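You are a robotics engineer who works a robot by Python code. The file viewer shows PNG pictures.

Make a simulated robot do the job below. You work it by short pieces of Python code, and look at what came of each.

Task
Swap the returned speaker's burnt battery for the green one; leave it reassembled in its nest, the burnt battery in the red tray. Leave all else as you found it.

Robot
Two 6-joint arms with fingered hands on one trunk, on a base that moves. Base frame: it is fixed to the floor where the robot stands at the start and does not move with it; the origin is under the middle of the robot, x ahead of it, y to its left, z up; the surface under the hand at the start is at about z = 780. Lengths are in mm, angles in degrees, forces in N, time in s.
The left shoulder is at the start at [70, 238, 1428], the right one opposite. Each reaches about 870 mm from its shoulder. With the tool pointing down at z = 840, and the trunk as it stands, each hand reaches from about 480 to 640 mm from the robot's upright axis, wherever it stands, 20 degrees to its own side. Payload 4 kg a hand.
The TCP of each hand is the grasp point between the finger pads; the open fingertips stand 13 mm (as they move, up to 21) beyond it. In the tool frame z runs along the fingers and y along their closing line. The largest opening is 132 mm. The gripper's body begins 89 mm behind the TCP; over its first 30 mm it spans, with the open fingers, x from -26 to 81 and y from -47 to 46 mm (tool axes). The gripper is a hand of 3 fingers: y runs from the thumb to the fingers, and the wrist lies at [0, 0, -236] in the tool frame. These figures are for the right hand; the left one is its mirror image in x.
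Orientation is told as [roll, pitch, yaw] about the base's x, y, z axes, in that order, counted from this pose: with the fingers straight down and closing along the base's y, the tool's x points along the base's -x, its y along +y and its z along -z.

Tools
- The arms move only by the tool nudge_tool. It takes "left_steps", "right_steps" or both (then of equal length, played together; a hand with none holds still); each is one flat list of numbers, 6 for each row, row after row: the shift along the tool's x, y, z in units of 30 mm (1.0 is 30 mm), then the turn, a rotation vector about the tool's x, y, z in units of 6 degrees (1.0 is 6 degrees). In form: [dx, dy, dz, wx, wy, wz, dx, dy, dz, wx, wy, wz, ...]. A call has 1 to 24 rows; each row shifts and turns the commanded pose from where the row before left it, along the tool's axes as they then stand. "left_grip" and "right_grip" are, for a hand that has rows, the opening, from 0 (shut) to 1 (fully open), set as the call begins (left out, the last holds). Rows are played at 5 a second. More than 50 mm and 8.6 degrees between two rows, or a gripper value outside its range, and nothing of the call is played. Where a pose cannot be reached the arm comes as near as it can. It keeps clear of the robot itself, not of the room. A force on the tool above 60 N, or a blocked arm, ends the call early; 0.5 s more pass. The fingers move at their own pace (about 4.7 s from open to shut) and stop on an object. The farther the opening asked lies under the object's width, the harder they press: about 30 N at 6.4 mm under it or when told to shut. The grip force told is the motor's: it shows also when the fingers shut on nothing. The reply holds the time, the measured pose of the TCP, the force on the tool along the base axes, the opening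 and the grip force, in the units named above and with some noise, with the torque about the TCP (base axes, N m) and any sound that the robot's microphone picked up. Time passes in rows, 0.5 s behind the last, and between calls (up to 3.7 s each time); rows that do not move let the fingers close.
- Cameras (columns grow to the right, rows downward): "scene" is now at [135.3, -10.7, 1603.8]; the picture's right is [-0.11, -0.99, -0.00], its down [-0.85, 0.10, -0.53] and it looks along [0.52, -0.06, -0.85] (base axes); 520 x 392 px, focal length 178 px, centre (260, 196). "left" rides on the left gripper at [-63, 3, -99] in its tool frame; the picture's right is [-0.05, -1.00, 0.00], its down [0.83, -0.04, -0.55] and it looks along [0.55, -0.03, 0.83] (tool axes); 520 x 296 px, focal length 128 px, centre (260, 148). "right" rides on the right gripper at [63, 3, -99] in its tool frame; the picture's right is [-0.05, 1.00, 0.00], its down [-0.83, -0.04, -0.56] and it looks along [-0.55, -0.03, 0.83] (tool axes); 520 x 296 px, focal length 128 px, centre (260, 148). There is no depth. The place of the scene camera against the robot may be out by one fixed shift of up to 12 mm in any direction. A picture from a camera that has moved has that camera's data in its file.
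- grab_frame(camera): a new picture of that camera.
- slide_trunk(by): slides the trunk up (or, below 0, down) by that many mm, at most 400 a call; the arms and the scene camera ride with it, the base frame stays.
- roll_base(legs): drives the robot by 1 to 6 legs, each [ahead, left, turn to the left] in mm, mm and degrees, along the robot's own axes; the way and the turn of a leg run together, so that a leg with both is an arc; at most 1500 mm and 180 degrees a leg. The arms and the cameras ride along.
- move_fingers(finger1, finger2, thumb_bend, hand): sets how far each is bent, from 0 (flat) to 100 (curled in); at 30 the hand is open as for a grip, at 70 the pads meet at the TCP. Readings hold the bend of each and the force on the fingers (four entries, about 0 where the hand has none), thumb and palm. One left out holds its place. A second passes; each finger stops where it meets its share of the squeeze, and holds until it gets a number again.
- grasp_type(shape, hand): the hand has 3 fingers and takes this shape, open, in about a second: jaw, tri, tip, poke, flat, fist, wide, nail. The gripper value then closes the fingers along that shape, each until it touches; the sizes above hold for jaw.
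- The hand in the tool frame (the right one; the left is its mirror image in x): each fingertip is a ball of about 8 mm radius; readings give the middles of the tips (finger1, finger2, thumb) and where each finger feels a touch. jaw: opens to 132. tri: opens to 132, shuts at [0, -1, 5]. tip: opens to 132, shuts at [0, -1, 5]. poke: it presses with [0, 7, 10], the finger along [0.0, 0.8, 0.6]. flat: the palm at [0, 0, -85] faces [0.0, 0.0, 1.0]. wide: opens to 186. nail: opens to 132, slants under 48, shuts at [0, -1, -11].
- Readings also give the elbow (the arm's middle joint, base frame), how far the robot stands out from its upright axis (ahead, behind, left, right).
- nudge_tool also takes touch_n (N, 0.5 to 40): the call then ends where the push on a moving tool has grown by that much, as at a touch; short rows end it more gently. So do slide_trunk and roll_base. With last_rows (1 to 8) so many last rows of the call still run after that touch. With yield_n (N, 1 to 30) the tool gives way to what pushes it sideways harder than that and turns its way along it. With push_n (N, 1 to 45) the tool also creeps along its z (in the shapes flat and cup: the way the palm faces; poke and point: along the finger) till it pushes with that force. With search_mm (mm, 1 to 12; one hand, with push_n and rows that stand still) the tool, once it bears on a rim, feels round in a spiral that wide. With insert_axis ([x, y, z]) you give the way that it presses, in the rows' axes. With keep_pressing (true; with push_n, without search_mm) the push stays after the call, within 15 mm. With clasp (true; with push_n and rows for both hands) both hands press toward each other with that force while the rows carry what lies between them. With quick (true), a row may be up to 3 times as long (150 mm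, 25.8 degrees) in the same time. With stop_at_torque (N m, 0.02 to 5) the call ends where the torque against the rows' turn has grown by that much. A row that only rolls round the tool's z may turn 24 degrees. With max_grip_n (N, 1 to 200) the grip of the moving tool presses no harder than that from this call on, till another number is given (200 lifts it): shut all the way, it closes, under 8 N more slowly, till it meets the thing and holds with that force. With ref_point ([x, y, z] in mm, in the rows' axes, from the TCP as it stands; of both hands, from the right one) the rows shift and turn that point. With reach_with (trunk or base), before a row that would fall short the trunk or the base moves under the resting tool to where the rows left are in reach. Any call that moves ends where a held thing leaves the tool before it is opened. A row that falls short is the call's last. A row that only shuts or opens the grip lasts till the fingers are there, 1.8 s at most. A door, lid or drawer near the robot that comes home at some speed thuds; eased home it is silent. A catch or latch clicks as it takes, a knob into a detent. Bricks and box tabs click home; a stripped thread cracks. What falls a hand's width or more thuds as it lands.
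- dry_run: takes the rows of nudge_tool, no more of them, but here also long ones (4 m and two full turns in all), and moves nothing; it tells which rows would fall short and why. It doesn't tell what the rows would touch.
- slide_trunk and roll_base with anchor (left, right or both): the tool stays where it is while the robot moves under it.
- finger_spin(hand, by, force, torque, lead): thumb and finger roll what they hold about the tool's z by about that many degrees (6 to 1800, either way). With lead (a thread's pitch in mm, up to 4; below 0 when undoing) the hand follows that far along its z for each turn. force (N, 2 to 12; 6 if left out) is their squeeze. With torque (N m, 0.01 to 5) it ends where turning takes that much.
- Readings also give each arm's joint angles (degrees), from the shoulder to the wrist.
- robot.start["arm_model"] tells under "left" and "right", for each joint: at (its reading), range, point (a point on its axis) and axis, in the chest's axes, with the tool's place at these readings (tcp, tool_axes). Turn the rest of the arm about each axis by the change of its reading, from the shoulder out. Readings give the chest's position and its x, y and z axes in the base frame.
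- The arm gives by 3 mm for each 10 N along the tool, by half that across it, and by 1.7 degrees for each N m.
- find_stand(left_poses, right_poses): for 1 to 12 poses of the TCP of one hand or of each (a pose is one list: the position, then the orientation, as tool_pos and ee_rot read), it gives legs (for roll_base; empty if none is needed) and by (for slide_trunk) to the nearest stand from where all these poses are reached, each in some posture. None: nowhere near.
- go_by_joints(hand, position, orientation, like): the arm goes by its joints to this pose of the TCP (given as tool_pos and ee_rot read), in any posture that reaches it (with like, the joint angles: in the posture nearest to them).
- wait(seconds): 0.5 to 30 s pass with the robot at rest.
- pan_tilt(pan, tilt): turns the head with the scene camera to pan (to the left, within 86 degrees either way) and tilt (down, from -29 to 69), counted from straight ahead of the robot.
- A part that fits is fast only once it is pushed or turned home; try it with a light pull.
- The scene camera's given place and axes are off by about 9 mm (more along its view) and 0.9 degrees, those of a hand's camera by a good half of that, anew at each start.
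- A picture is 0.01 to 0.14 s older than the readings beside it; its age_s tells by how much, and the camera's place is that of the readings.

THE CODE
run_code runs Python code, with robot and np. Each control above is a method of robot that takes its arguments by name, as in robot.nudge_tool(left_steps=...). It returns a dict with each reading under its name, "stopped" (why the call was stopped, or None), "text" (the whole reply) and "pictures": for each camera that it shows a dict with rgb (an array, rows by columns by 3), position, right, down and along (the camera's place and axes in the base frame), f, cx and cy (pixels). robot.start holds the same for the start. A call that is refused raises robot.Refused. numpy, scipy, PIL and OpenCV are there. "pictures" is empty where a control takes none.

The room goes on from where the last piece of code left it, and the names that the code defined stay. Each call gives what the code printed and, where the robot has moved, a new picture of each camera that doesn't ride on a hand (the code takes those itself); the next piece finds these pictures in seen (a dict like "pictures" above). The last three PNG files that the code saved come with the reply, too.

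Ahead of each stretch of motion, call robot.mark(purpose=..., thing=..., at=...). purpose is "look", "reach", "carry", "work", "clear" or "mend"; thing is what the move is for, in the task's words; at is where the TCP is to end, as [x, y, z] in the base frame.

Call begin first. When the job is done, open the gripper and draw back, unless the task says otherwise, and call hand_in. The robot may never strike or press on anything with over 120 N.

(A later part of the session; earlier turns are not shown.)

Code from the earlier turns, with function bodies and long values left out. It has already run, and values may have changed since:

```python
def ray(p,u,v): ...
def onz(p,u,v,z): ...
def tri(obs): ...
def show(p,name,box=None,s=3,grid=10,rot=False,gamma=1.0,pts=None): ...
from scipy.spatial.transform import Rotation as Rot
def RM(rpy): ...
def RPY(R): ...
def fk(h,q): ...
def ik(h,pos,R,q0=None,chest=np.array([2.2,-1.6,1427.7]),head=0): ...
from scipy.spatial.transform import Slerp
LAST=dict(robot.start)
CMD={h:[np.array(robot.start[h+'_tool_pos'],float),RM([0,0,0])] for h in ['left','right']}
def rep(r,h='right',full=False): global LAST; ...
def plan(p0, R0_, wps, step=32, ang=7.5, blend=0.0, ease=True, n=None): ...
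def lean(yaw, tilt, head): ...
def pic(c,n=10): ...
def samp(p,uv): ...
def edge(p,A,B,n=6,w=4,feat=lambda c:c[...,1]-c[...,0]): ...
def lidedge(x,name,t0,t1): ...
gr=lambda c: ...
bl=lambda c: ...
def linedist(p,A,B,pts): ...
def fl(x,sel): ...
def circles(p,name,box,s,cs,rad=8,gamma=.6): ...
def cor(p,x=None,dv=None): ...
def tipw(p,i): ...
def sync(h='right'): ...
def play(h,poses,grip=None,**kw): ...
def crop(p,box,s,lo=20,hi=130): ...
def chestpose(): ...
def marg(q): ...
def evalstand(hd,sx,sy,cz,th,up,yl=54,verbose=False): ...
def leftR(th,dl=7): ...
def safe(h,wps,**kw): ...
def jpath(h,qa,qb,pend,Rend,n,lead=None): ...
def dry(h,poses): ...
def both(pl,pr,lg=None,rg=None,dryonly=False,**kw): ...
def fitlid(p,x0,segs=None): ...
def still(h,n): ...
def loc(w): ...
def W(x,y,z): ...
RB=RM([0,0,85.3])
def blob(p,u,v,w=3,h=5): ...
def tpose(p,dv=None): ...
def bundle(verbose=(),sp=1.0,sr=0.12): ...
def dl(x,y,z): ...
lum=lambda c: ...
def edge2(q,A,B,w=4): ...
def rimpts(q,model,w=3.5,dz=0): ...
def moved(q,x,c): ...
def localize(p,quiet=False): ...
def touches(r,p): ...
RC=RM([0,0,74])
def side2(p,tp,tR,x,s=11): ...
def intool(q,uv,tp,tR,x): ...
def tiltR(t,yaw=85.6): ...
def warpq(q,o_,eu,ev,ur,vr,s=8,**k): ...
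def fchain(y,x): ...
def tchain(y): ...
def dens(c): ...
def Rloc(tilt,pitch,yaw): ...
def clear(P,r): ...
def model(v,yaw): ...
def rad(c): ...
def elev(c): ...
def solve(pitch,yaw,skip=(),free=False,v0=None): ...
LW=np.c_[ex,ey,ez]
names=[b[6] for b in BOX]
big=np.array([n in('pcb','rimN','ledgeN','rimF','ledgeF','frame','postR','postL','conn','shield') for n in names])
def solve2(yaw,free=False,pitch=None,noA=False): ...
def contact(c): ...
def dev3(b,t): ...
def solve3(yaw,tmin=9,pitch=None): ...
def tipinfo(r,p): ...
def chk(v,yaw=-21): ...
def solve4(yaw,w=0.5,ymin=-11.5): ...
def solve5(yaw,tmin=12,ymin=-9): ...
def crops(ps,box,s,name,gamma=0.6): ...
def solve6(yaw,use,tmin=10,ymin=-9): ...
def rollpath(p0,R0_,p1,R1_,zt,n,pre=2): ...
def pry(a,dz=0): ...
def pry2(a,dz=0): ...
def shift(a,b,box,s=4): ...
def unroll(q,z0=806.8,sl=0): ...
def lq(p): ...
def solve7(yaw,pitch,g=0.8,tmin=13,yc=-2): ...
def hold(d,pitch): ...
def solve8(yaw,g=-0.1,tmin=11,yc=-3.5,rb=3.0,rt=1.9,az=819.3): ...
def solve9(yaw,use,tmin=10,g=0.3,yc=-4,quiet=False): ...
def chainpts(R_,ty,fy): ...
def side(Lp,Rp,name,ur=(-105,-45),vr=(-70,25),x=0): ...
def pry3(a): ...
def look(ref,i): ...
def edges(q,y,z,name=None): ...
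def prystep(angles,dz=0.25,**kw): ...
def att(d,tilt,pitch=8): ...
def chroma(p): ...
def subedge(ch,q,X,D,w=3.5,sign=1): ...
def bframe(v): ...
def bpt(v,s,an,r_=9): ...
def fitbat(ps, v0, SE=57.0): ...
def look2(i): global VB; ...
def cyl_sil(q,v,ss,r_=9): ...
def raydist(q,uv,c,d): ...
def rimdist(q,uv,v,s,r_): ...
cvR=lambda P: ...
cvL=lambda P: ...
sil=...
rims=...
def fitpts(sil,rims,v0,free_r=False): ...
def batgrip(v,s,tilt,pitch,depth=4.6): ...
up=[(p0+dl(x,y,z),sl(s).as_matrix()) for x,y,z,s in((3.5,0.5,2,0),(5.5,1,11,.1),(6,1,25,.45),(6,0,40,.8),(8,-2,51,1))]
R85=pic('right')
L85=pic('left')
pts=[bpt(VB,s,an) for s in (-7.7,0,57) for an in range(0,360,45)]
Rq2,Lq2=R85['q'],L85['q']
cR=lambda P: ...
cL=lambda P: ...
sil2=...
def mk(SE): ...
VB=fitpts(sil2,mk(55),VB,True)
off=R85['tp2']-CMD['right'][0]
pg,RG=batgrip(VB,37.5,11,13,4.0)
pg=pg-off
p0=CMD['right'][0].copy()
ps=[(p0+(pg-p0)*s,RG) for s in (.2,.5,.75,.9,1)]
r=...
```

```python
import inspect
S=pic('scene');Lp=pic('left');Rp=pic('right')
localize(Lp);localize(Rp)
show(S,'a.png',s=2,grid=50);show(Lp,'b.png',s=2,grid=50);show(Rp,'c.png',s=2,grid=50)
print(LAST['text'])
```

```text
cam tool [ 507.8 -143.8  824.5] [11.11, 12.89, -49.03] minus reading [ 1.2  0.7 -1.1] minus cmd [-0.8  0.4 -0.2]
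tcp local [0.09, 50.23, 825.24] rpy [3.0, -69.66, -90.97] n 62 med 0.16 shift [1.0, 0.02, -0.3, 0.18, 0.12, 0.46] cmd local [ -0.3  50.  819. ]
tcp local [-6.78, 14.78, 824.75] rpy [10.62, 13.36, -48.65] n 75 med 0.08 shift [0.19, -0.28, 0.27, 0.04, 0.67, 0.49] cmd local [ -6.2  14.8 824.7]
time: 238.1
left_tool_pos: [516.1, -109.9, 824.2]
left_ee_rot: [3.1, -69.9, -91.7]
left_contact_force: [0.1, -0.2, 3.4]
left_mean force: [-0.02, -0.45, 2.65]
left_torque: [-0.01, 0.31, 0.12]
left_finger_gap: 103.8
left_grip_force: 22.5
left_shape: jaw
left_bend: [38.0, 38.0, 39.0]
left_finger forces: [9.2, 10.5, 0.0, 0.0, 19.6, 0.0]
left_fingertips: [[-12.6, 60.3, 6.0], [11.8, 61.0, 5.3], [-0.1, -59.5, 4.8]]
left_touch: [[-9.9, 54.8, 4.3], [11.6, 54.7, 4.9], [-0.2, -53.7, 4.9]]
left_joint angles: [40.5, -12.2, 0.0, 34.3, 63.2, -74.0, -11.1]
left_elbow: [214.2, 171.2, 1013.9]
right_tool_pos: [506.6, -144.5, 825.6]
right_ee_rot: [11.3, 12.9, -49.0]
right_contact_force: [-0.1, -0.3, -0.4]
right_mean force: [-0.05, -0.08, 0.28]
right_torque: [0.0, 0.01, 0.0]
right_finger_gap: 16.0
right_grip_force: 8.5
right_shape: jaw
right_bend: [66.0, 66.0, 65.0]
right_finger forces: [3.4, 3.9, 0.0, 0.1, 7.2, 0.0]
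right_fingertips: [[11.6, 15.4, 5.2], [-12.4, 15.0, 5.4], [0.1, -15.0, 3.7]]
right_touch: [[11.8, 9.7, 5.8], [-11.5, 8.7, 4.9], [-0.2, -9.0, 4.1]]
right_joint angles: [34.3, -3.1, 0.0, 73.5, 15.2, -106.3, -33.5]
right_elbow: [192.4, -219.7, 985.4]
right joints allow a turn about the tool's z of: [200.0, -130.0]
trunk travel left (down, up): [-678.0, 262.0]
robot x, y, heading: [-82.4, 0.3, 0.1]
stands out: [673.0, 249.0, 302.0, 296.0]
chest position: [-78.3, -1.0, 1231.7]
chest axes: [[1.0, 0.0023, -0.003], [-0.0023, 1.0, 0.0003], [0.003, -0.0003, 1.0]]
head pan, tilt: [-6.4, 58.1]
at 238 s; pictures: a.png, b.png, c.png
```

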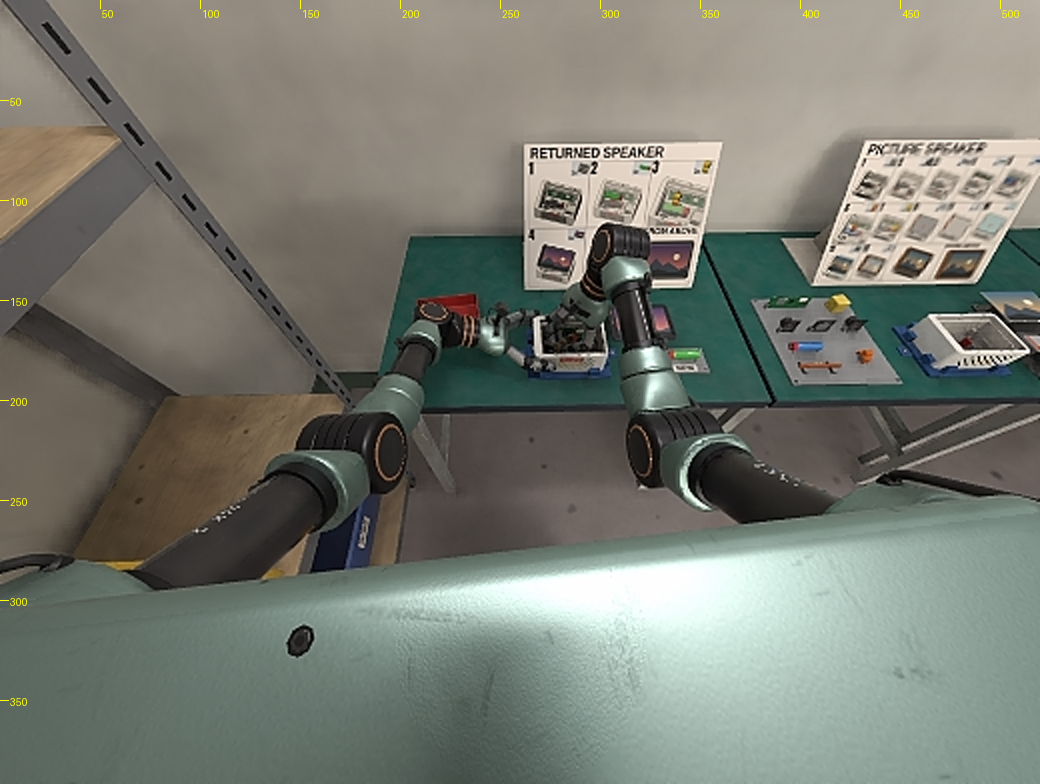

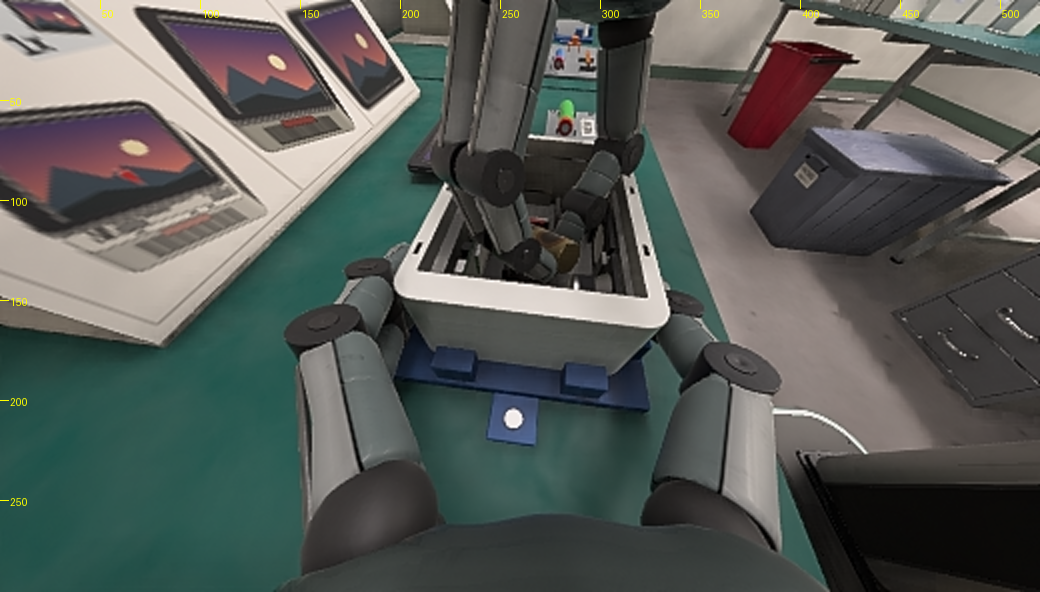

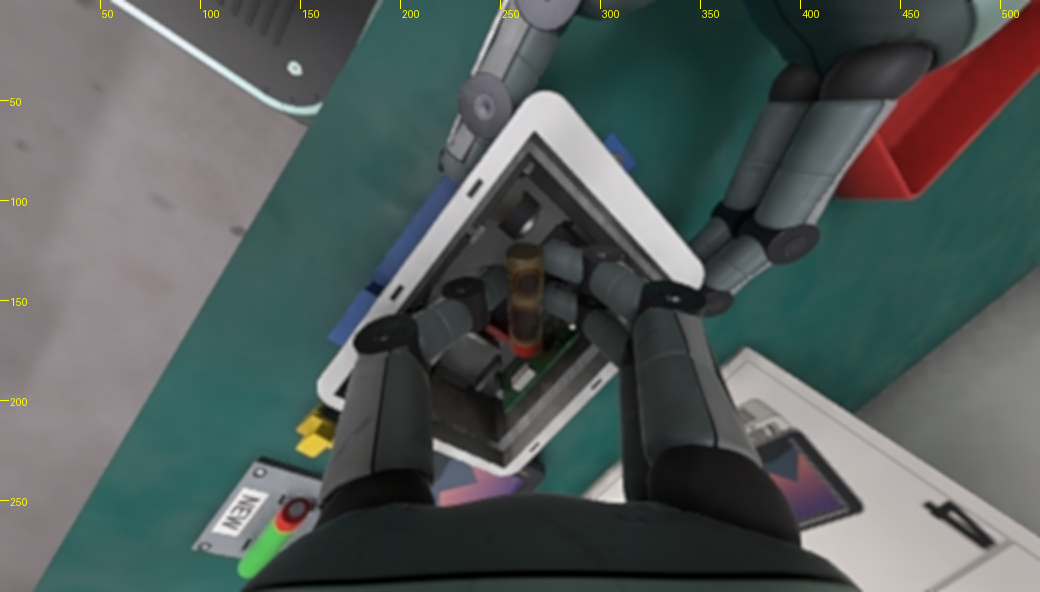

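```python
qr=np.array(LAST['right_joint angles'],float)
def stand(bx,by,hd,cz): return dict(chest=np.array([bx+4*np.cos(np.radians(hd)),by-1+4*np.sin(np.radians(hd)),cz]),head=hd)
def tst(name,p,R,st,q7=None,h='right',q0=None):
    R=RM(R) if np.shape(R)==(3,) else R
    q0=(qr if q0 is None else q0).copy()
    if q7 is None: q0[6]=np.clip(-33.5-(RPY(R)[2]-st['head']+49),-170,170)
    q,e=ik(h,p,R,q0,**st);print('   %-14s e%5.1f marg%5.1f'%(name,e,marg(q)),np.round(q).astype(int).tolist());return q,e
for b in [(-82,0,10,1280),(-82,0,12,1300),(-50,0,10,1300),(-50,10,12,1320)]:
    st=stand(*b);print(b)
    for yaw,t in[(-49,22),(-35,20),(-25,20)]:
        tst('tray%d'%yaw,[622,70,806],lean(yaw,t,yaw+90),st)
        tst('tray hi%d'%yaw,[615,60,860],lean(yaw,t,yaw+90),st)
    tst('green',[475,-403,800],[0,0,-95],st)
    tst('green hi',[475,-403,870],[0,0,-95],st)
    tst('place',W(4.4,18,821),LW@Rloc(9,0,0),st)
    tst('place hi',W(4.4,18,880),LW@Rloc(9,0,0),st)
    tst('clamp',[465.5,-304,807],RC,st)
    tst('clamp hi',[465.5,-304,880],RC,st)
    tst('clamp seat hi',W(4.4,18,880),RB,st)
    tst('lid',[579.6,-344.8,797],[0,0,-95],st)
    tst('lid home hi',[513.7,-161.2,880],[0,0,-95],st)
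```

```text
(-82, 0, 10, 1280)
   tray-49        e  0.0 marg  3.9 [50, -13, 0, 29, 0, -60, -22]
   tray hi-49     e  0.0 marg  2.0 [44, -14, 0, 51, -1, -75, -23]
   tray-35        e  4.0 marg  7.2 [61, -11, 0, 11, 7, -56, -39]
   tray hi-35     e  0.0 marg  4.9 [49, -12, 0, 42, 4, -76, -37]
   tray-25        e 10.7 marg  8.1 [61, -11, 0, 11, 11, -58, -51]
   tray hi-25     e  0.0 marg  6.8 [53, -11, 0, 36, 8, -76, -48]
   green          e  0.0 marg 46.1 [15, 37, 0, 75, 35, -94, 6]
   green hi       e  0.0 marg 51.6 [17, 42, 0, 84, 41, -102, 11]
   place          e  0.0 marg 10.3 [22, 0, 0, 84, -3, -97, -166]
   place hi       e  0.0 marg 11.1 [25, 0, 0, 90, -3, -107, -166]
   clamp          e  0.0 marg 34.6 [14, 25, 0, 87, 25, -101, -155]
   clamp hi       e  0.0 marg 38.8 [17, 29, 0, 95, 30, -112, -151]
   clamp seat hi  e  0.0 marg 14.3 [32, 1, 0, 81, 1, -112, -165]
   lid            e  0.0 marg 37.6 [43, 22, 0, 41, 16, -86, -1]
   lid home hi    e  0.0 marg 16.7 [30, 4, 0, 83, 4, -113, 15]
(-82, 0, 12, 1300)
   tray-49        e  0.0 marg  5.8 [49, -11, 0, 29, 1, -58, -22]
   tray hi-49     e  0.0 marg  3.9 [42, -12, 0, 51, 0, -73, -23]
   tray-35        e  4.3 marg  8.9 [59, -9, 0, 11, 8, -54, -40]
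   tray hi-35     e  0.0 marg  6.7 [47, -10, 0, 43, 5, -75, -37]
   tray-25        e 11.0 marg  9.9 [59, -8, 0, 11, 12, -56, -52]
   tray hi-25     e  0.0 marg  8.6 [50, -8, 0, 37, 10, -75, -49]
   green          e  0.0 marg 47.7 [12, 38, 0, 74, 37, -90, 7]
   green hi       e  0.0 marg 54.1 [12, 45, 0, 83, 44, -98, 12]
   place          e  0.0 marg 12.3 [20, 2, 0, 83, 0, -95, -164]
   place hi       e  0.0 marg 13.3 [23, 3, 0, 90, 0, -105, -164]
   clamp          e  0.0 marg 36.7 [11, 28, 0, 85, 27, -98, -154]
   clamp hi       e  0.0 marg 41.7 [14, 32, 0, 95, 33, -108, -149]
   clamp seat hi  e  0.0 marg 16.5 [29, 4, 0, 81, 4, -110, -164]
   lid            e  0.0 marg 39.2 [41, 24, 0, 39, 18, -83, -1]
   lid home hi    e  0.0 marg 18.7 [27, 7, 0, 83, 6, -111, 16]
(-50, 0, 10, 1300)
   tray-49        e  0.0 marg  0.3 [40, -15, 0, 44, -3, -64, -23]
   tray hi-49     e  0.0 marg -1.4 [36, -16, 0, 60, -4, -77, -24]
   tray-35        e  0.0 marg  3.3 [46, -13, 0, 35, 3, -65, -38]
   tray hi-35     e  0.0 marg  1.5 [40, -14, 0, 54, 2, -79, -38]
   tray-25        e  0.0 marg  5.5 [50, -12, 0, 27, 8, -64, -50]
   tray hi-25     e  0.0 marg  3.4 [43, -12, 0, 50, 6, -80, -48]
   green          e  0.0 marg 47.7 [8, 39, 0, 80, 38, -91, 9]
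   green hi       e  0.0 marg 54.7 [8, 46, 0, 90, 46, -98, 15]
   place          e  0.0 marg  8.2 [16, -1, 0, 89, -4, -96, -166]
   place hi       e  0.0 marg  8.4 [19, -2, 0, 96, -4, -106, -166]
   clamp          e  0.0 marg 35.5 [8, 26, 0, 91, 26, -99, -153]
   clamp hi       e  0.0 marg 40.2 [10, 31, 0, 101, 33, -109, -148]
   clamp seat hi  e  0.0 marg 11.6 [25, 0, 0, 88, 0, -113, -165]
   lid            e  0.0 marg 36.9 [33, 23, 0, 53, 19, -88, 1]
   lid home hi    e  0.0 marg 14.1 [23, 3, 0, 90, 3, -113, 15]
(-50, 10, 12, 1320)
   tray-49        e  0.0 marg  2.9 [38, -12, 0, 45, -1, -63, -23]
   tray hi-49     e  0.0 marg  1.5 [34, -12, 0, 62, -1, -76, -24]
   tray-35        e  0.0 marg  5.8 [43, -10, 0, 36, 5, -64, -39]
   tray hi-35     e  0.0 marg  4.3 [38, -10, 0, 56, 4, -78, -38]
   tray-25        e  0.0 marg  7.8 [47, -9, 0, 29, 10, -64, -51]
   tray hi-25     e  0.0 marg  6.1 [40, -9, 0, 52, 8, -79, -49]
   green          e  0.0 marg 50.7 [5, 41, 0, 77, 41, -86, 9]
   green hi       e  0.0 marg 59.2 [3, 49, 0, 88, 49, -92, 15]
   place          e  0.0 marg 12.3 [14, 3, 0, 89, 0, -94, -164]
   place hi       e  0.0 marg 13.0 [16, 3, 0, 96, 1, -104, -164]
   clamp          e  0.0 marg 39.5 [4, 30, 0, 89, 30, -94, -152]
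   clamp hi       e  0.0 marg 45.7 [6, 36, 0, 99, 37, -103, -146]
   clamp seat hi  e  0.0 marg 15.3 [22, 5, 0, 88, 5, -110, -163]
   lid            e  0.0 marg 39.3 [32, 26, 0, 50, 22, -84, 0]
   lid home hi    e  0.0 marg 17.9 [20, 8, 0, 90, 8, -110, 17]
at 238 s; pictures: none, as the robot has not moved
```

```python
RT=RM(lean(-45,20,45))
p0,R0_=CMD['right'][0].copy(),CMD['right'][1].copy()
def slerp(Ra,Rb,t): return Slerp([0,1],Rot.from_matrix(np.array([Ra,Rb])))(t).as_matrix()
poses=[(p0+dl(-.7,.7,2.5),R0_),(p0+dl(-1.7,1.7,8),R0_),(p0+dl(-2.3,2.6,17),R0_),(p0+dl(-2.5,3.2,28),R0_),(p0+dl(-2,4.5,40),slerp(R0_,RT,.1)),(p0+dl(-1,6.5,52),slerp(R0_,RT,.27)),(p0+dl(0,8,60),slerp(R0_,RT,.4))]
assert dry('right',poses)
robot.mark(purpose='carry',thing='burnt battery',at=poses[-1][0].tolist())
r=play('right',poses,touch_n=4)
print(r['left_contact_force'],r['right_touch'])
Lp=pic('left');Rp=pic('right');localize(Lp);localize(Rp);LE,RE=Lp,Rp
show(Lp,'b.png',(160,0,360,200),s=5,grid=20,gamma=.7);show(Rp,'c.png',(160,30,370,200),s=5,grid=20,gamma=.7)
```

```text
7 rows; max 12.2 mm 2.7 deg; every row is in reach
right fingertips at the last pose, as now bent (base frame): [[512.0, -117.0, 886.0], [528.0, -134.0, 883.0], [498.0, -145.0, 878.0]]
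t 241.2 stopped: None
   tool_pos=[508.2, -136.8, 884.9] | ee_rot=[14.7, 7.9, -47.1] | contact_force=[-0.3, 0.5, -0.8] | torque=[-0.01, 0.01, -0.01] | finger_gap=16.0 | grip_force=9.3 | finger forces=[3.4, 3.9, 0.1, 0.0, 7.2, 0.0] | fingertips=[[11.6, 15.4, 5.2], [-12.4, 15.0, 5.4], [0.5, -15.7, 4.3]] | joint angles=[34.1, -5.5, 0.0, 85.1, 11.7, -112.3, -33.8]
   > left_touch: [[-11.7, 55.7, 5.4], [11.9, 54.9, 4.8], [-0.2, -53.4, 5.2]]
   > right_touch: [[12.1, 8.9, 4.9], [-10.2, 9.2, 5.0], [-0.5, -9.0, 4.7]]
   > right joints allow a turn about the tool's z of: [200.0, -130.0]
[0.1, -0.5, 2.2] [[12.1, 8.9, 4.9], [-10.2, 9.2, 5.0], [-0.5, -9.0, 4.7]]
cam tool [ 508.6 -136.   885.2] [14.57, 7.82, -47.1] minus reading [0.4 0.8 0.3] minus cmd [-0.7  0.2  0.4]
tcp local [-0.07, 50.09, 825.08] rpy [3.38, -69.75, -91.33] n 78 med 0.13 shift [0.82, -0.01, -0.45, 0.08, 0.0, 0.46] cmd local [ -0.3  50.  819. ]
tcp local [-7.07, 21.99, 884.4] rpy [14.59, 7.89, -46.99] n 68 med 0.26 shift [-0.32, -0.88, -0.75, 0.06, 0.04, 0.1] cmd local [ -6.2  22.8 884.7]
at 241 s; pictures: scene, b.png, c.png
```

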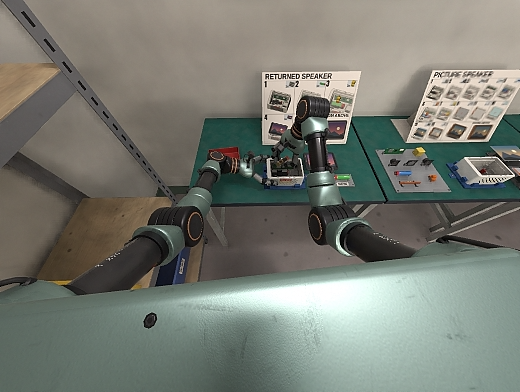

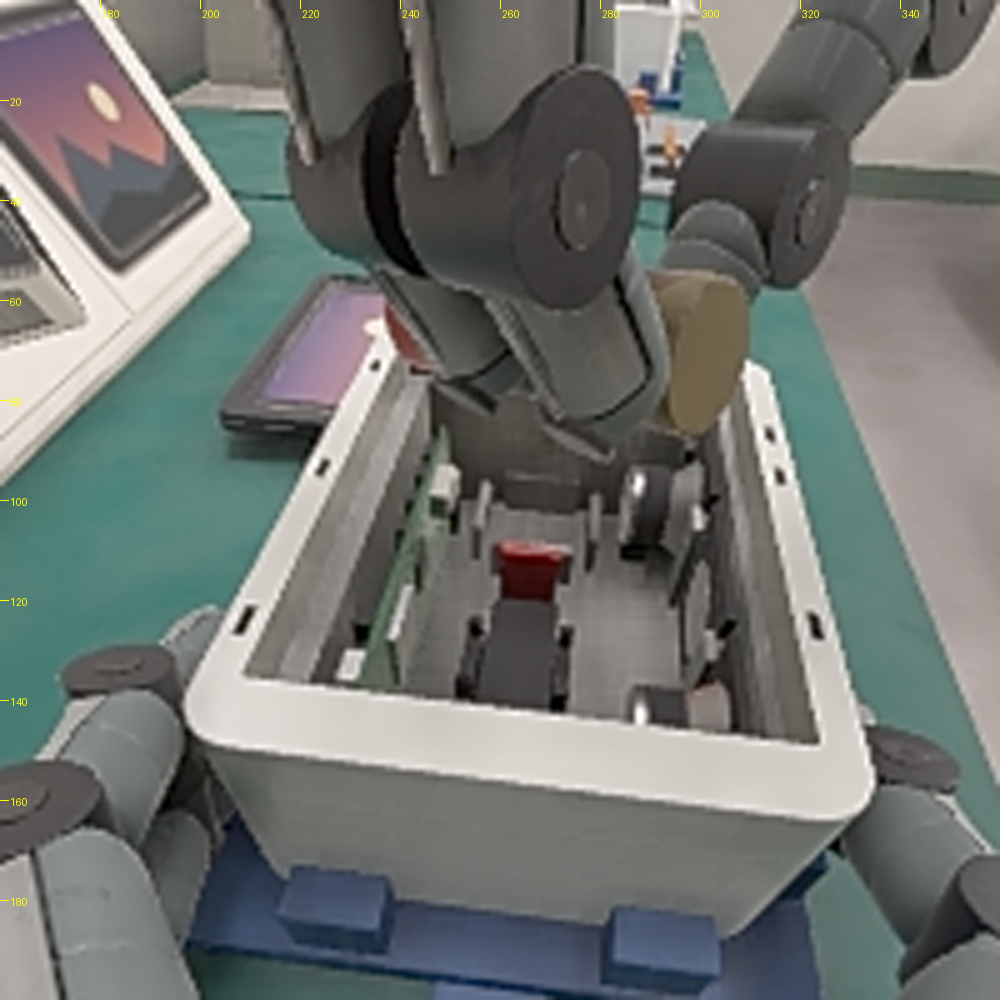

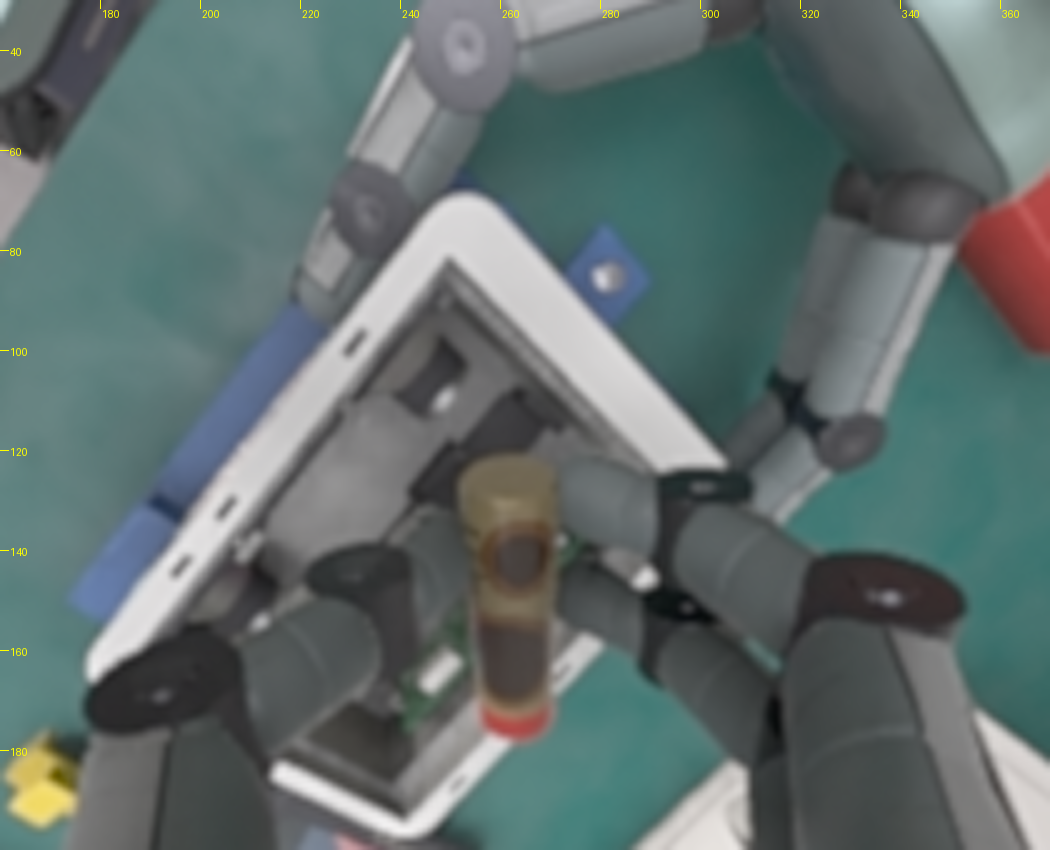

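```python
LE=pic('left',30);localize(LE,True)
pts=[W(4.4+sx*10,y,809.5) for sx in(-1,1) for y in (7.1,28.4)]+[W(4.4+sx*9,-16.3,z) for sx in(-1,1) for z in (815.5,799)]
show(LE['q'],'a.png',(236,92,296,148),s=18,grid=5,gamma=.5,pts=pts)
ql=np.array(LAST['left_joint angles'],float)
cp,cR=chestpose()
def rb(p,b=(-65,3,12)):  # robot-frame point after the turn
    v=np.array(p)-[-82.4,0.3,0];return np.round(Rot.from_euler('z',b[2],degrees=True).apply(v)+[b[0],b[1],90])
for P,Rr in [([516,-55,845],[3,-70,-91]),([430,20,870],[0,-55,-70]),([370,60,870],[0,-45,-55]),([330,70,860],[0,-40,-50])]:
    q,e=ik('left',P,RM(Rr),ql,chest=cp);_,_,pt=fk('left',q);pt=[cp+a for a in pt]
    print(P,Rr,round(e,1),np.round(q).tolist(),'marg',round(marg(q),1),'elbow',np.round(pt[3]),'wrist',np.round(pt[5]),' after: tcp',rb(P),'elbow',rb(pt[3]),'wrist',rb(pt[5]))
st=stand(-65,3,12,1322)
q,e=tst('tray',[622,70,802],RT,st);_,_,pt=fk('right',q);print([np.round(st['chest']+Rot.from_euler('z',12,degrees=True).apply(a)) for a in pt])
```

```text
[516, -55, 845] [3, -70, -91] 0.0 [36.0, -7.0, 0.0, 47.0, 65.0, -81.0, -5.0] marg 6.9 elbow [199. 197. 992.] wrist [507. 167. 926.]  after: tcp [532.  73. 935.] elbow [ 170.  254. 1082.] wrist [ 477.  289. 1016.]
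[430, 20, 870] [0, -55, -70] 0.0 [7.0, -8.0, 0.0, 104.0, 43.0, -88.0, 27.0] marg 1.8 elbow [ 59. 196. 921.] wrist [ 364.  202. 1005.]  after: tcp [432. 129. 960.] elbow [  32.  224. 1011.] wrist [ 329.  293. 1095.]
[370, 60, 870] [0, -45, -55] 0.0 [-7.0, -14.0, 0.0, 125.0, 24.0, -93.0, 37.0] marg -4.3 elbow [-18. 159. 920.] wrist [ 274.  197. 1037.]  after: tcp [365. 155. 960.] elbow [ -35.  171. 1010.] wrist [ 243.  269. 1127.]
[330, 70, 860] [0, -40, -50] 0.0 [-15.0, -23.0, 0.0, 132.0, 12.0, -94.0, 33.0] marg -12.9 elbow [-59. 113. 939.] wrist [ 232.  186. 1041.]  after: tcp [324. 157. 950.] elbow [ -65.  118. 1029.] wrist [ 204.  250. 1131.]
   tray           e  0.0 marg  6.1 [49, -11, 0, 24, 2, -56, -27]
[array([  39., -146., 1323.]), array([  53., -214., 1323.]), array([ 120., -182., 1261.]), array([ 294., -102., 1141.]), array([ 374.,  -65., 1084.]), array([ 565.,   13., 1024.]), array([578.,  26., 972.])]
at 241 s; pictures: a.png
```

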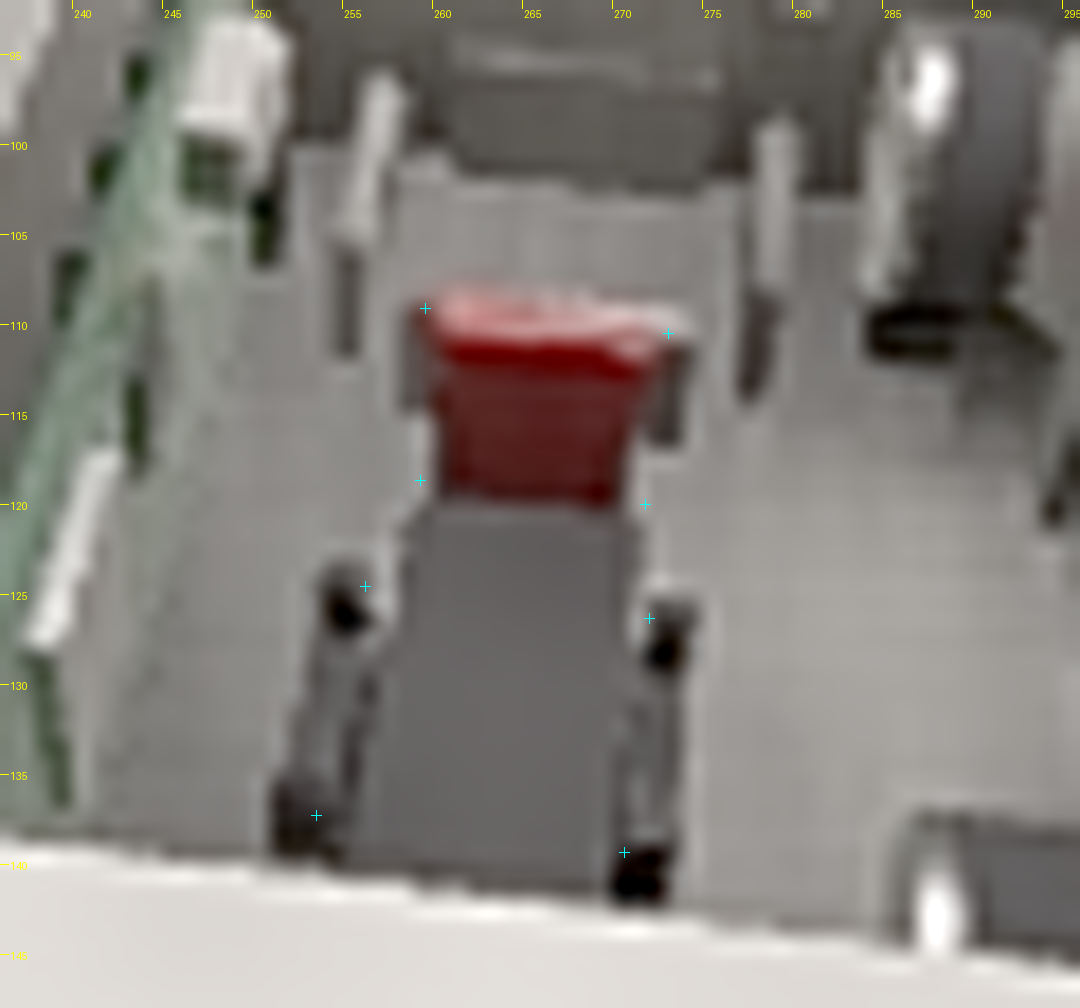

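```python
for P,Rr in [([430,20,850],[0,-55,-70]),([420,50,850],[0,-45,-65]),([410,70,850],[0,-40,-70]),([400,70,850],[0,-38,-80]),([400,60,850],[0,-42,-85])]:
    q,e=ik('left',P,RM(Rr),ql,chest=cp);_,_,pt=fk('left',q);pt=[cp+a for a in pt]
    print(P,Rr,round(e,1),np.round(q).tolist(),'marg',round(marg(q),1),' after: tcp',rb(P),'elbow',rb(pt[3]),'wrist',rb(pt[5]))
    ps=plan(*CMD['left'],[(np.array([517,-60,843.]),CMD['left'][1]),(np.array(P,float),RM(Rr))],step=26,blend=.7);dry('left',ps)
S=pic('scene');show(S,'a.png',(0,0,260,300),s=4,grid=20)
q=cor(S)
for uv in [(80,80),(0,128),(65,63),(0,63)]:
    d=ray(q,*uv) if len(inspect.signature(ray).parameters)>2 else ray(q,uv)
    print(uv,d)
print(q['position'])
```

```text
[430, 20, 850] [0, -55, -70] 0.0 [6.0, -7.0, 0.0, 101.0, 44.0, -86.0, 25.0] marg 2.2  after: tcp [432. 129. 940.] elbow [  27.  225. 1009.] wrist [ 329.  293. 1075.]
8 rows; max 24.8 mm 4.8 deg; every row is in reach
left fingertips at the last pose, as now bent (base frame): [[491.0, 30.0, 860.0], [488.0, 44.0, 840.0], [375.0, -1.0, 847.0]]
[420, 50, 850] [0, -45, -65] 0.0 [5.0, -8.0, 0.0, 108.0, 32.0, -92.0, 32.0] marg 1.1  after: tcp [416. 156. 940.] elbow [  23.  217. 1009.] wrist [ 315.  290. 1107.]
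9 rows; max 25.2 mm 5.8 deg; every row is in reach
left fingertips at the last pose, as now bent (base frame): [[481.0, 65.0, 858.0], [475.0, 81.0, 841.0], [368.0, 25.0, 846.0]]
[410, 70, 850] [0, -40, -70] 0.0 [8.0, -6.0, 0.0, 108.0, 32.0, -99.0, 30.0] marg 3.5  after: tcp [402. 174. 940.] elbow [  33.  234. 1010.] wrist [ 322.  302. 1121.]
10 rows; max 24.8 mm 5.1 deg; every row is in reach
left fingertips at the last pose, as now bent (base frame): [[472.0, 80.0, 856.0], [468.0, 97.0, 841.0], [356.0, 50.0, 846.0]]
[400, 70, 850] [0, -38, -80] 0.0 [11.0, -5.0, 0.0, 105.0, 33.0, -105.0, 23.0] marg 3.8  after: tcp [392. 171. 940.] elbow [  49.  240. 1014.] wrist [ 338.  306. 1126.]
10 rows; max 25.6 mm 4.8 deg; every row is in reach
left fingertips at the last pose, as now bent (base frame): [[462.0, 69.0, 855.0], [461.0, 88.0, 841.0], [343.0, 60.0, 845.0]]
[400, 60, 850] [0, -42, -85] 0.0 [12.0, -4.0, 0.0, 101.0, 39.0, -105.0, 19.0] marg 5.1  after: tcp [394. 162. 940.] elbow [  55.  248. 1016.] wrist [ 348.  313. 1116.]
10 rows; max 24.8 mm 4.2 deg; every row is in reach
left fingertips at the last pose, as now bent (base frame): [[462.0, 54.0, 856.0], [462.0, 72.0, 840.0], [341.0, 55.0, 845.0]]
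(80, 80) [ 0.8  0.6 -0.3]
(0, 128) [ 0.6  0.8 -0.4]
(65, 63) [ 0.8  0.6 -0.3]
(0, 63) [ 0.7  0.7 -0.2]
[  41.3   -5.6 1412.1]
at 241 s; pictures: scene, a.png
```

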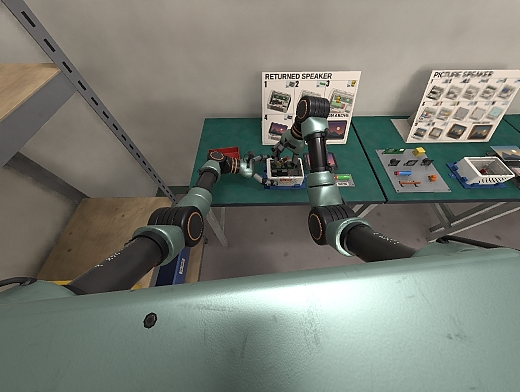

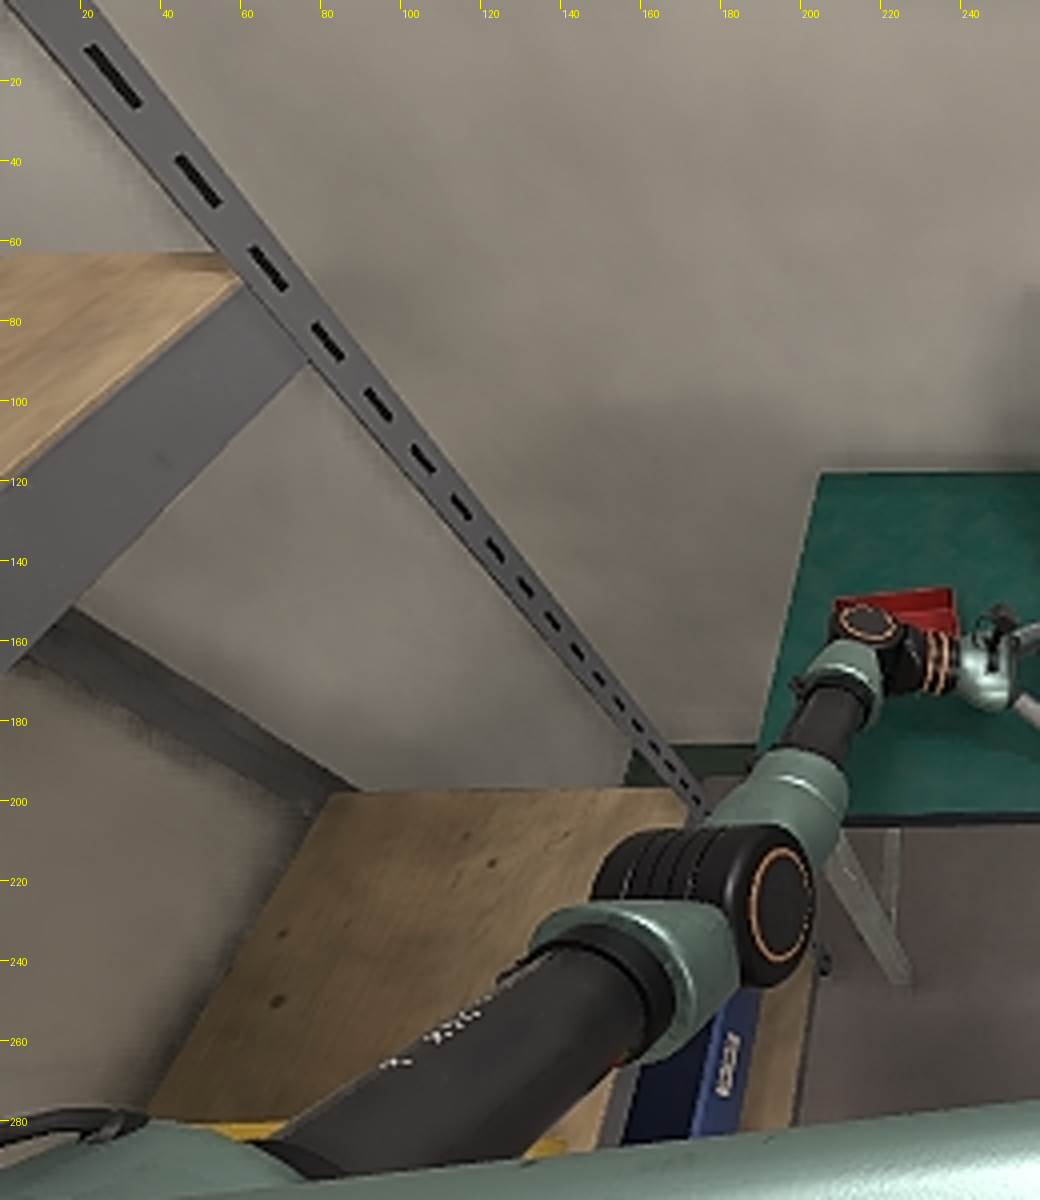

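```python
pl0,Rl0=CMD['left'][0].copy(),CMD['left'][1].copy()
pre=[(pl0+[0,0,.3*k],Rl0) for k in (1,2,3)]
ps=pre+plan(pre[-1][0],Rl0,[(np.array([520,-55,845.]),Rl0),(np.array([415,45,850.]),RM([0,-46,-66]))],step=26,blend=.6)
assert dry('left',ps)
robot.mark(purpose='clear',thing='returned speaker',at=ps[-1][0].tolist())
r=play('left',ps,grip=1.0)
Lp=pic('left');Rp=pic('right');localize(Rp)
show(Lp,'b.png',s=2,grid=50)
print(r['stands out'],r['chest position'],r['robot x, y, heading'])
```

```text
12 rows; max 25.7 mm 5.7 deg; every row is in reach
left fingertips at the last pose, as now bent (base frame): [[476.0, 59.0, 858.0], [471.0, 75.0, 840.0], [362.0, 21.0, 846.0]]
t 244.9 stopped: None
   tool_pos=[414.2, 48.5, 850.8] | ee_rot=[2.4, -46.6, -68.7] | contact_force=[-0.2, 0.5, -0.3] | torque=[0.02, -0.01, 0.01] | finger_gap=131.5 | grip_force=0.1 | finger forces=[0.1, 0.0, 0.0, 0.0, 0.0, 0.0] | fingertips=[[-12.0, 73.5, 5.7], [11.9, 73.9, 5.5], [-0.9, -75.1, 4.3]] | joint angles=[4.0, -8.0, 0.0, 109.5, 34.0, -91.6, 28.9]
   > right_touch: [[11.8, 9.2, 5.1], [-11.0, 8.9, 5.0], [0.1, -9.0, 3.7]]
   > left joints allow a turn about the tool's z of: [200.0, -140.0]
cam tool [ 508.5 -136.4  885.1] [14.54, 7.81, -47.09] minus reading [0.4 0.8 0.2] minus cmd [-0.7 -0.2  0.4]
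tcp local [-7.32, 21.75, 885.58] rpy [14.58, 7.83, -46.83] n 67 med 0.22 shift [-0.56, -0.75, 0.43, 0.04, -0.01, 0.26] cmd local [ -6.2  22.8 884.7]
[641.0, 249.0, 300.0, 298.0] [-78.9, -0.6, 1231.7] [-82.4, 0.3, 0.1]
at 245 s; pictures: scene, b.png
```

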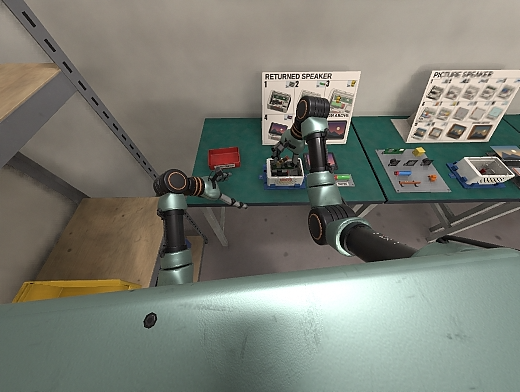

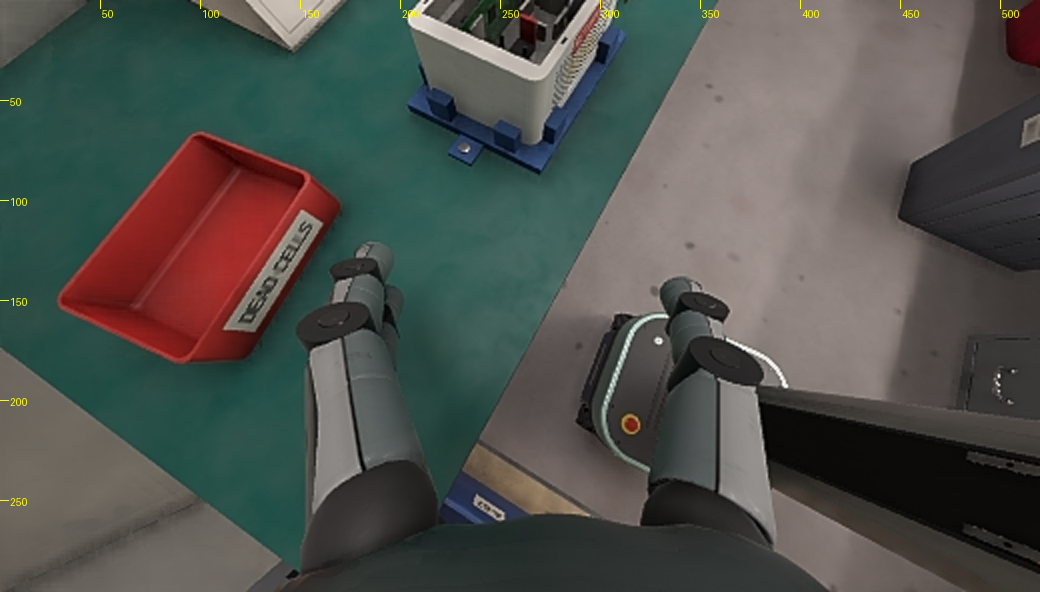

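```python
S=pic('scene',20);show(S,'a.png',(195,138,255,178),s=16,grid=5)
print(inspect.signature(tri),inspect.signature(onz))
ql_=cor(Lp)
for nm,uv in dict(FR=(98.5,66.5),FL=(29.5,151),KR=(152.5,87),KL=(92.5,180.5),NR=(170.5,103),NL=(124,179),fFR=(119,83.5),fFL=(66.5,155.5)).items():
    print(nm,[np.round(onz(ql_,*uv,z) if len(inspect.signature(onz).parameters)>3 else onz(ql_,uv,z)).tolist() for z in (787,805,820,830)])
LT=Lp
```

```text
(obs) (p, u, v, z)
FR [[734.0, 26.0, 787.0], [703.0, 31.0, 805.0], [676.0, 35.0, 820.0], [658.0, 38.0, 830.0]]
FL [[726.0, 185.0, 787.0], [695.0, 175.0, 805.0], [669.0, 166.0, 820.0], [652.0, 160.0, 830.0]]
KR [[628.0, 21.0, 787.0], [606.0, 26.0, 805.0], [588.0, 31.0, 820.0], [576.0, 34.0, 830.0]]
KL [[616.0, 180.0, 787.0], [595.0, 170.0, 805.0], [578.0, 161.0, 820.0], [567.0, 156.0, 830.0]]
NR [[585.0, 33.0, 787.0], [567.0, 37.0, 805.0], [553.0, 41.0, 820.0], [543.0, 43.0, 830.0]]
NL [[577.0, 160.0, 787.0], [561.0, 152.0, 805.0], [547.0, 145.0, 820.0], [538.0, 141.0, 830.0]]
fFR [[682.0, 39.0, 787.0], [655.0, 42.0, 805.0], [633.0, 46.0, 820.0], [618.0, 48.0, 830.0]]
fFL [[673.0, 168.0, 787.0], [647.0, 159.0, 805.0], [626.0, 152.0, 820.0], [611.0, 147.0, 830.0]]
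at 245 s; pictures: a.png
```

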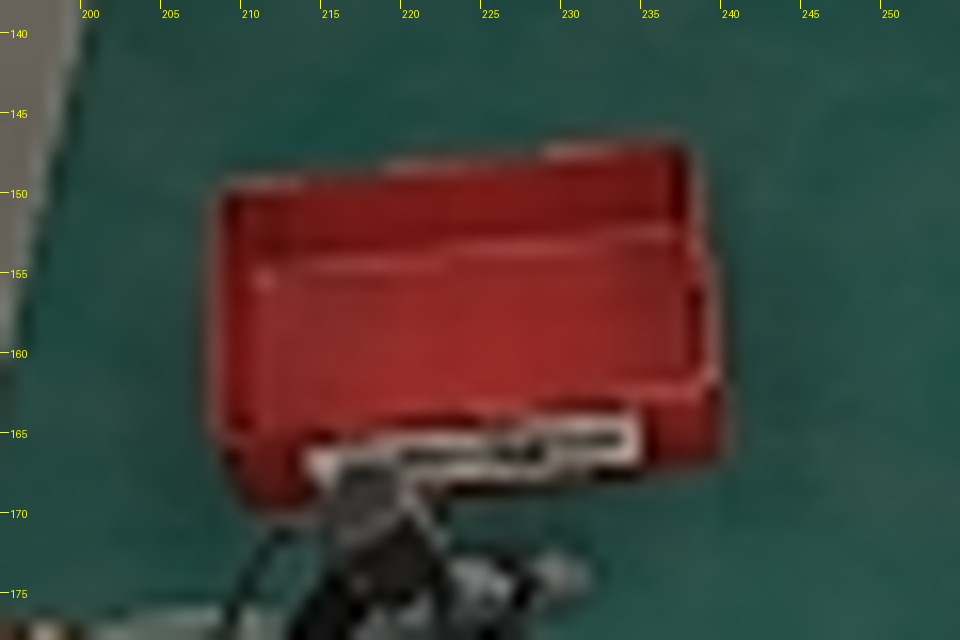

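```python
qs=cor(S)
for nm,a,b in [('FR',(98.5,66.5),(238,147)),('FL',(29.5,151),(208.8,149.6)),('KR',(152.5,87),(239.6,162)),('KL',(92.5,180.5),(208.3,165.2)),('fFR',(119,83.5),(237,152.6)),('fFL',(66.5,155.5),(211.4,155.2))]:
    print(nm,tri([(ql_,*a),(qs,*b)]))
```

```text
FR (array([693.2,  32.2, 809.9]), [array([ 0.6, -0. ]), array([-0.1, -0.1])])
FL (array([690. , 171.2, 808.7]), [array([ 0.1, -1.2]), array([-0.3,  0.2])])
KR (array([594.2,  28.7, 813.9]), [array([1. , 0.2]), array([-0.1, -0.2])])
KL (array([593.9, 168.4, 807.1]), [array([-0.5, -0.5]), array([-0.1,  0.2])])
fFR (array([675.9,  39.3, 790.8]), [array([0.1, 0. ]), array([-0., -0.])])
fFL (array([667.8, 162.9, 792.3]), [array([-0.1, -2. ]), array([-0.5,  0.3])])
at 245 s; pictures: none, as the robot has not moved
```

```python
qr=np.array([34.3,-3.1,0,73.5,15.2,-106.3,-33.5])
cp,cR=chestpose();_,_,pt=fk('left',np.array(LAST['left_joint angles']));pt=[cp+a for a in pt]
for b in [(-50,0,11,1305),(-45,0,12,1310),(-40,-5,12,1310)]:
    st=stand(*b);print(b,'left wrist',rb(pt[5],b),rb(pt[6],b),'tcp',rb(CMD['left'][0],b),'right tcp',rb(CMD['right'][0],b))
    for yaw,t,hd in[(-35,18,50),(-35,20,50),(-30,20,52)]:
        tst('tray%d'%yaw,[627,92,805],lean(yaw,t,hd),st)
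        tst('tray hi%d'%yaw,[618,84,850],lean(yaw,t,hd),st)
    tst('clamp seat hi',W(4.4,18,880),RB,st)
    tst('lid home hi',[513.7,-161.2,880],[0,0,-95],st)
```

```text
(-50, 0, 11, 1305) left wrist [ 327.  281. 1106.] [ 350.  249. 1068.] tcp [430. 139. 940.] right tcp [557. -21. 975.]
   tray-35        e  0.0 marg  3.9 [56, -14, 0, 15, 1, -56, -34]
   tray hi-35     e  0.0 marg  0.6 [44, -15, 0, 46, -2, -75, -35]
   tray-35        e  0.0 marg  3.1 [50, -14, 0, 26, 1, -59, -35]
   tray hi-35     e  0.0 marg  0.4 [41, -15, 0, 49, -1, -74, -36]
   tray-30        e  0.0 marg  3.5 [51, -14, 0, 25, 2, -59, -41]
   tray hi-30     e  0.0 marg  0.8 [42, -15, 0, 48, 0, -74, -41]
   clamp seat hi  e  0.0 marg 12.8 [24, 2, 0, 88, 2, -112, -164]
   lid home hi    e  0.0 marg 15.4 [22, 5, 0, 90, 5, -113, 16]
(-45, 0, 12, 1310) left wrist [ 327.  288. 1106.] [ 351.  255. 1068.] tcp [432. 147. 940.] right tcp [562. -11. 975.]
   tray-35        e  0.0 marg  3.4 [49, -13, 0, 27, 0, -61, -34]
   tray hi-35     e  0.0 marg  0.8 [41, -14, 0, 49, -2, -76, -35]
   tray-35        e  0.0 marg  2.9 [46, -13, 0, 32, 1, -62, -35]
   tray hi-35     e  0.0 marg  0.6 [39, -14, 0, 52, -1, -75, -35]
   tray-30        e  0.0 marg  3.3 [46, -13, 0, 31, 2, -61, -40]
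   tray hi-30     e  0.0 marg  1.0 [40, -14, 0, 51, 0, -75, -41]
   clamp seat hi  e  0.0 marg 13.6 [22, 3, 0, 90, 3, -112, -163]
   lid home hi    e  0.0 marg 16.3 [20, 6, 0, 92, 6, -113, 17]
(-40, -5, 12, 1310) left wrist [ 332.  283. 1106.] [ 356.  250. 1068.] tcp [437. 142. 940.] right tcp [567. -16. 975.]
   tray-35        e  0.0 marg  2.5 [48, -14, 0, 29, -1, -62, -33]
   tray hi-35     e  0.0 marg -0.1 [40, -15, 0, 50, -3, -76, -34]
   tray-35        e  0.0 marg  2.0 [45, -14, 0, 34, 0, -62, -35]
   tray hi-35     e  0.0 marg -0.3 [38, -15, 0, 53, -2, -75, -35]
   tray-30        e  0.0 marg  2.4 [45, -14, 0, 33, 1, -62, -40]
   tray hi-30     e  0.0 marg  0.1 [39, -15, 0, 53, -1, -75, -40]
   clamp seat hi  e  0.0 marg 12.5 [21, 2, 0, 91, 2, -112, -163]
   lid home hi    e  0.0 marg 15.2 [20, 5, 0, 93, 5, -113, 17]
at 245 s; pictures: none, as the robot has not moved
```

```python
TRAY=np.array([627,86,805.]);RT=RM(lean(-32,21,58))
robot.mark(purpose='carry',thing='burnt battery',at=TRAY.tolist())
r=robot.slide_trunk(by=72);rep(r)
r=robot.roll_base(legs=[[34,0,12]]);rep(r);rep(r,'left')
print(r['robot x, y, heading'],r['chest position'],r['stands out'])
Rp=pic('right');Lp=pic('left')
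CMD['right']=[Rp['tp'].copy(),Rot.from_matrix(Rp['tR']).as_matrix()];CMD['left']=[Lp['tp'].copy(),Rot.from_matrix(Lp['tR']).as_matrix()]
TP=[[688,31,811],[679,168,811],[596,27,811],[586,166,811]]
show(cor(Rp),'c.png',s=2,grid=50,pts=TP);show(cor(Lp),'b.png',s=2,grid=50,pts=TP)
```

```text
t 246.3 stopped: None
   tool_pos=[508.7, -135.6, 955.7] | ee_rot=[14.7, 7.9, -47.1] | contact_force=[-0.6, -0.5, 0.0] | torque=[0.02, -0.03, 0.0] | finger_gap=16.0 | grip_force=8.8 | finger forces=[3.4, 3.9, 0.1, 0.1, 7.4, 0.0] | fingertips=[[11.6, 15.4, 5.2], [-12.4, 15.0, 5.4], [0.5, -15.7, 4.3]] | joint angles=[34.1, -5.5, 0.0, 84.9, 11.7, -112.2, -33.8]
   > right_touch: [[12.3, 8.0, 4.9], [-11.0, 9.2, 5.4], [0.2, -9.2, 3.4]]
t 248.1 stopped: None
   tool_pos=[557.6, -10.6, 957.7] | ee_rot=[14.7, 7.9, -35.3] | contact_force=[0.3, 0.4, -1.0] | torque=[0.0, 0.0, 0.01] | finger_gap=16.0 | grip_force=8.7 | finger forces=[3.4, 3.7, 0.0, 0.0, 7.4, 0.1] | fingertips=[[11.6, 15.4, 5.2], [-12.4, 15.0, 5.4], [-0.2, -14.7, 4.0]] | joint angles=[34.1, -5.5, 0.0, 85.1, 11.7, -112.3, -33.8]
   > right_touch: [[11.8, 8.6, 5.0], [-11.3, 9.0, 5.3], [0.1, -7.7, 3.9]]
t 248.1 stopped: None
   tool_pos=[428.4, 151.2, 923.2] | ee_rot=[2.2, -46.6, -56.8] | contact_force=[0.0, -0.4, 0.7] | torque=[0.03, 0.0, 0.04] | finger_gap=131.5 | grip_force=0.0 | finger forces=[0.0, 0.0, 0.0, 0.0, 0.1, 0.0] | fingertips=[[-12.0, 73.5, 5.7], [11.9, 73.9, 5.5], [-0.9, -75.1, 4.3]] | joint angles=[4.0, -8.0, 0.0, 109.5, 34.0, -91.6, 28.9]
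   > right_touch: [[11.8, 8.6, 5.0], [-11.3, 9.0, 5.3], [0.1, -7.7, 3.9]]
[-45.2, 0.1, 12.0] [-45.1, 2.8, 1305.4] [641.0, 249.0, 299.0, 298.0]
cam tool [557.9  -8.8 957.2] [14.58, 7.93, -35.24] minus reading [ 0.3  1.8 -0.5] minus cmd [ 48.7 127.4  72.5]
at 248 s; pictures: scene, c.png, b.png
```

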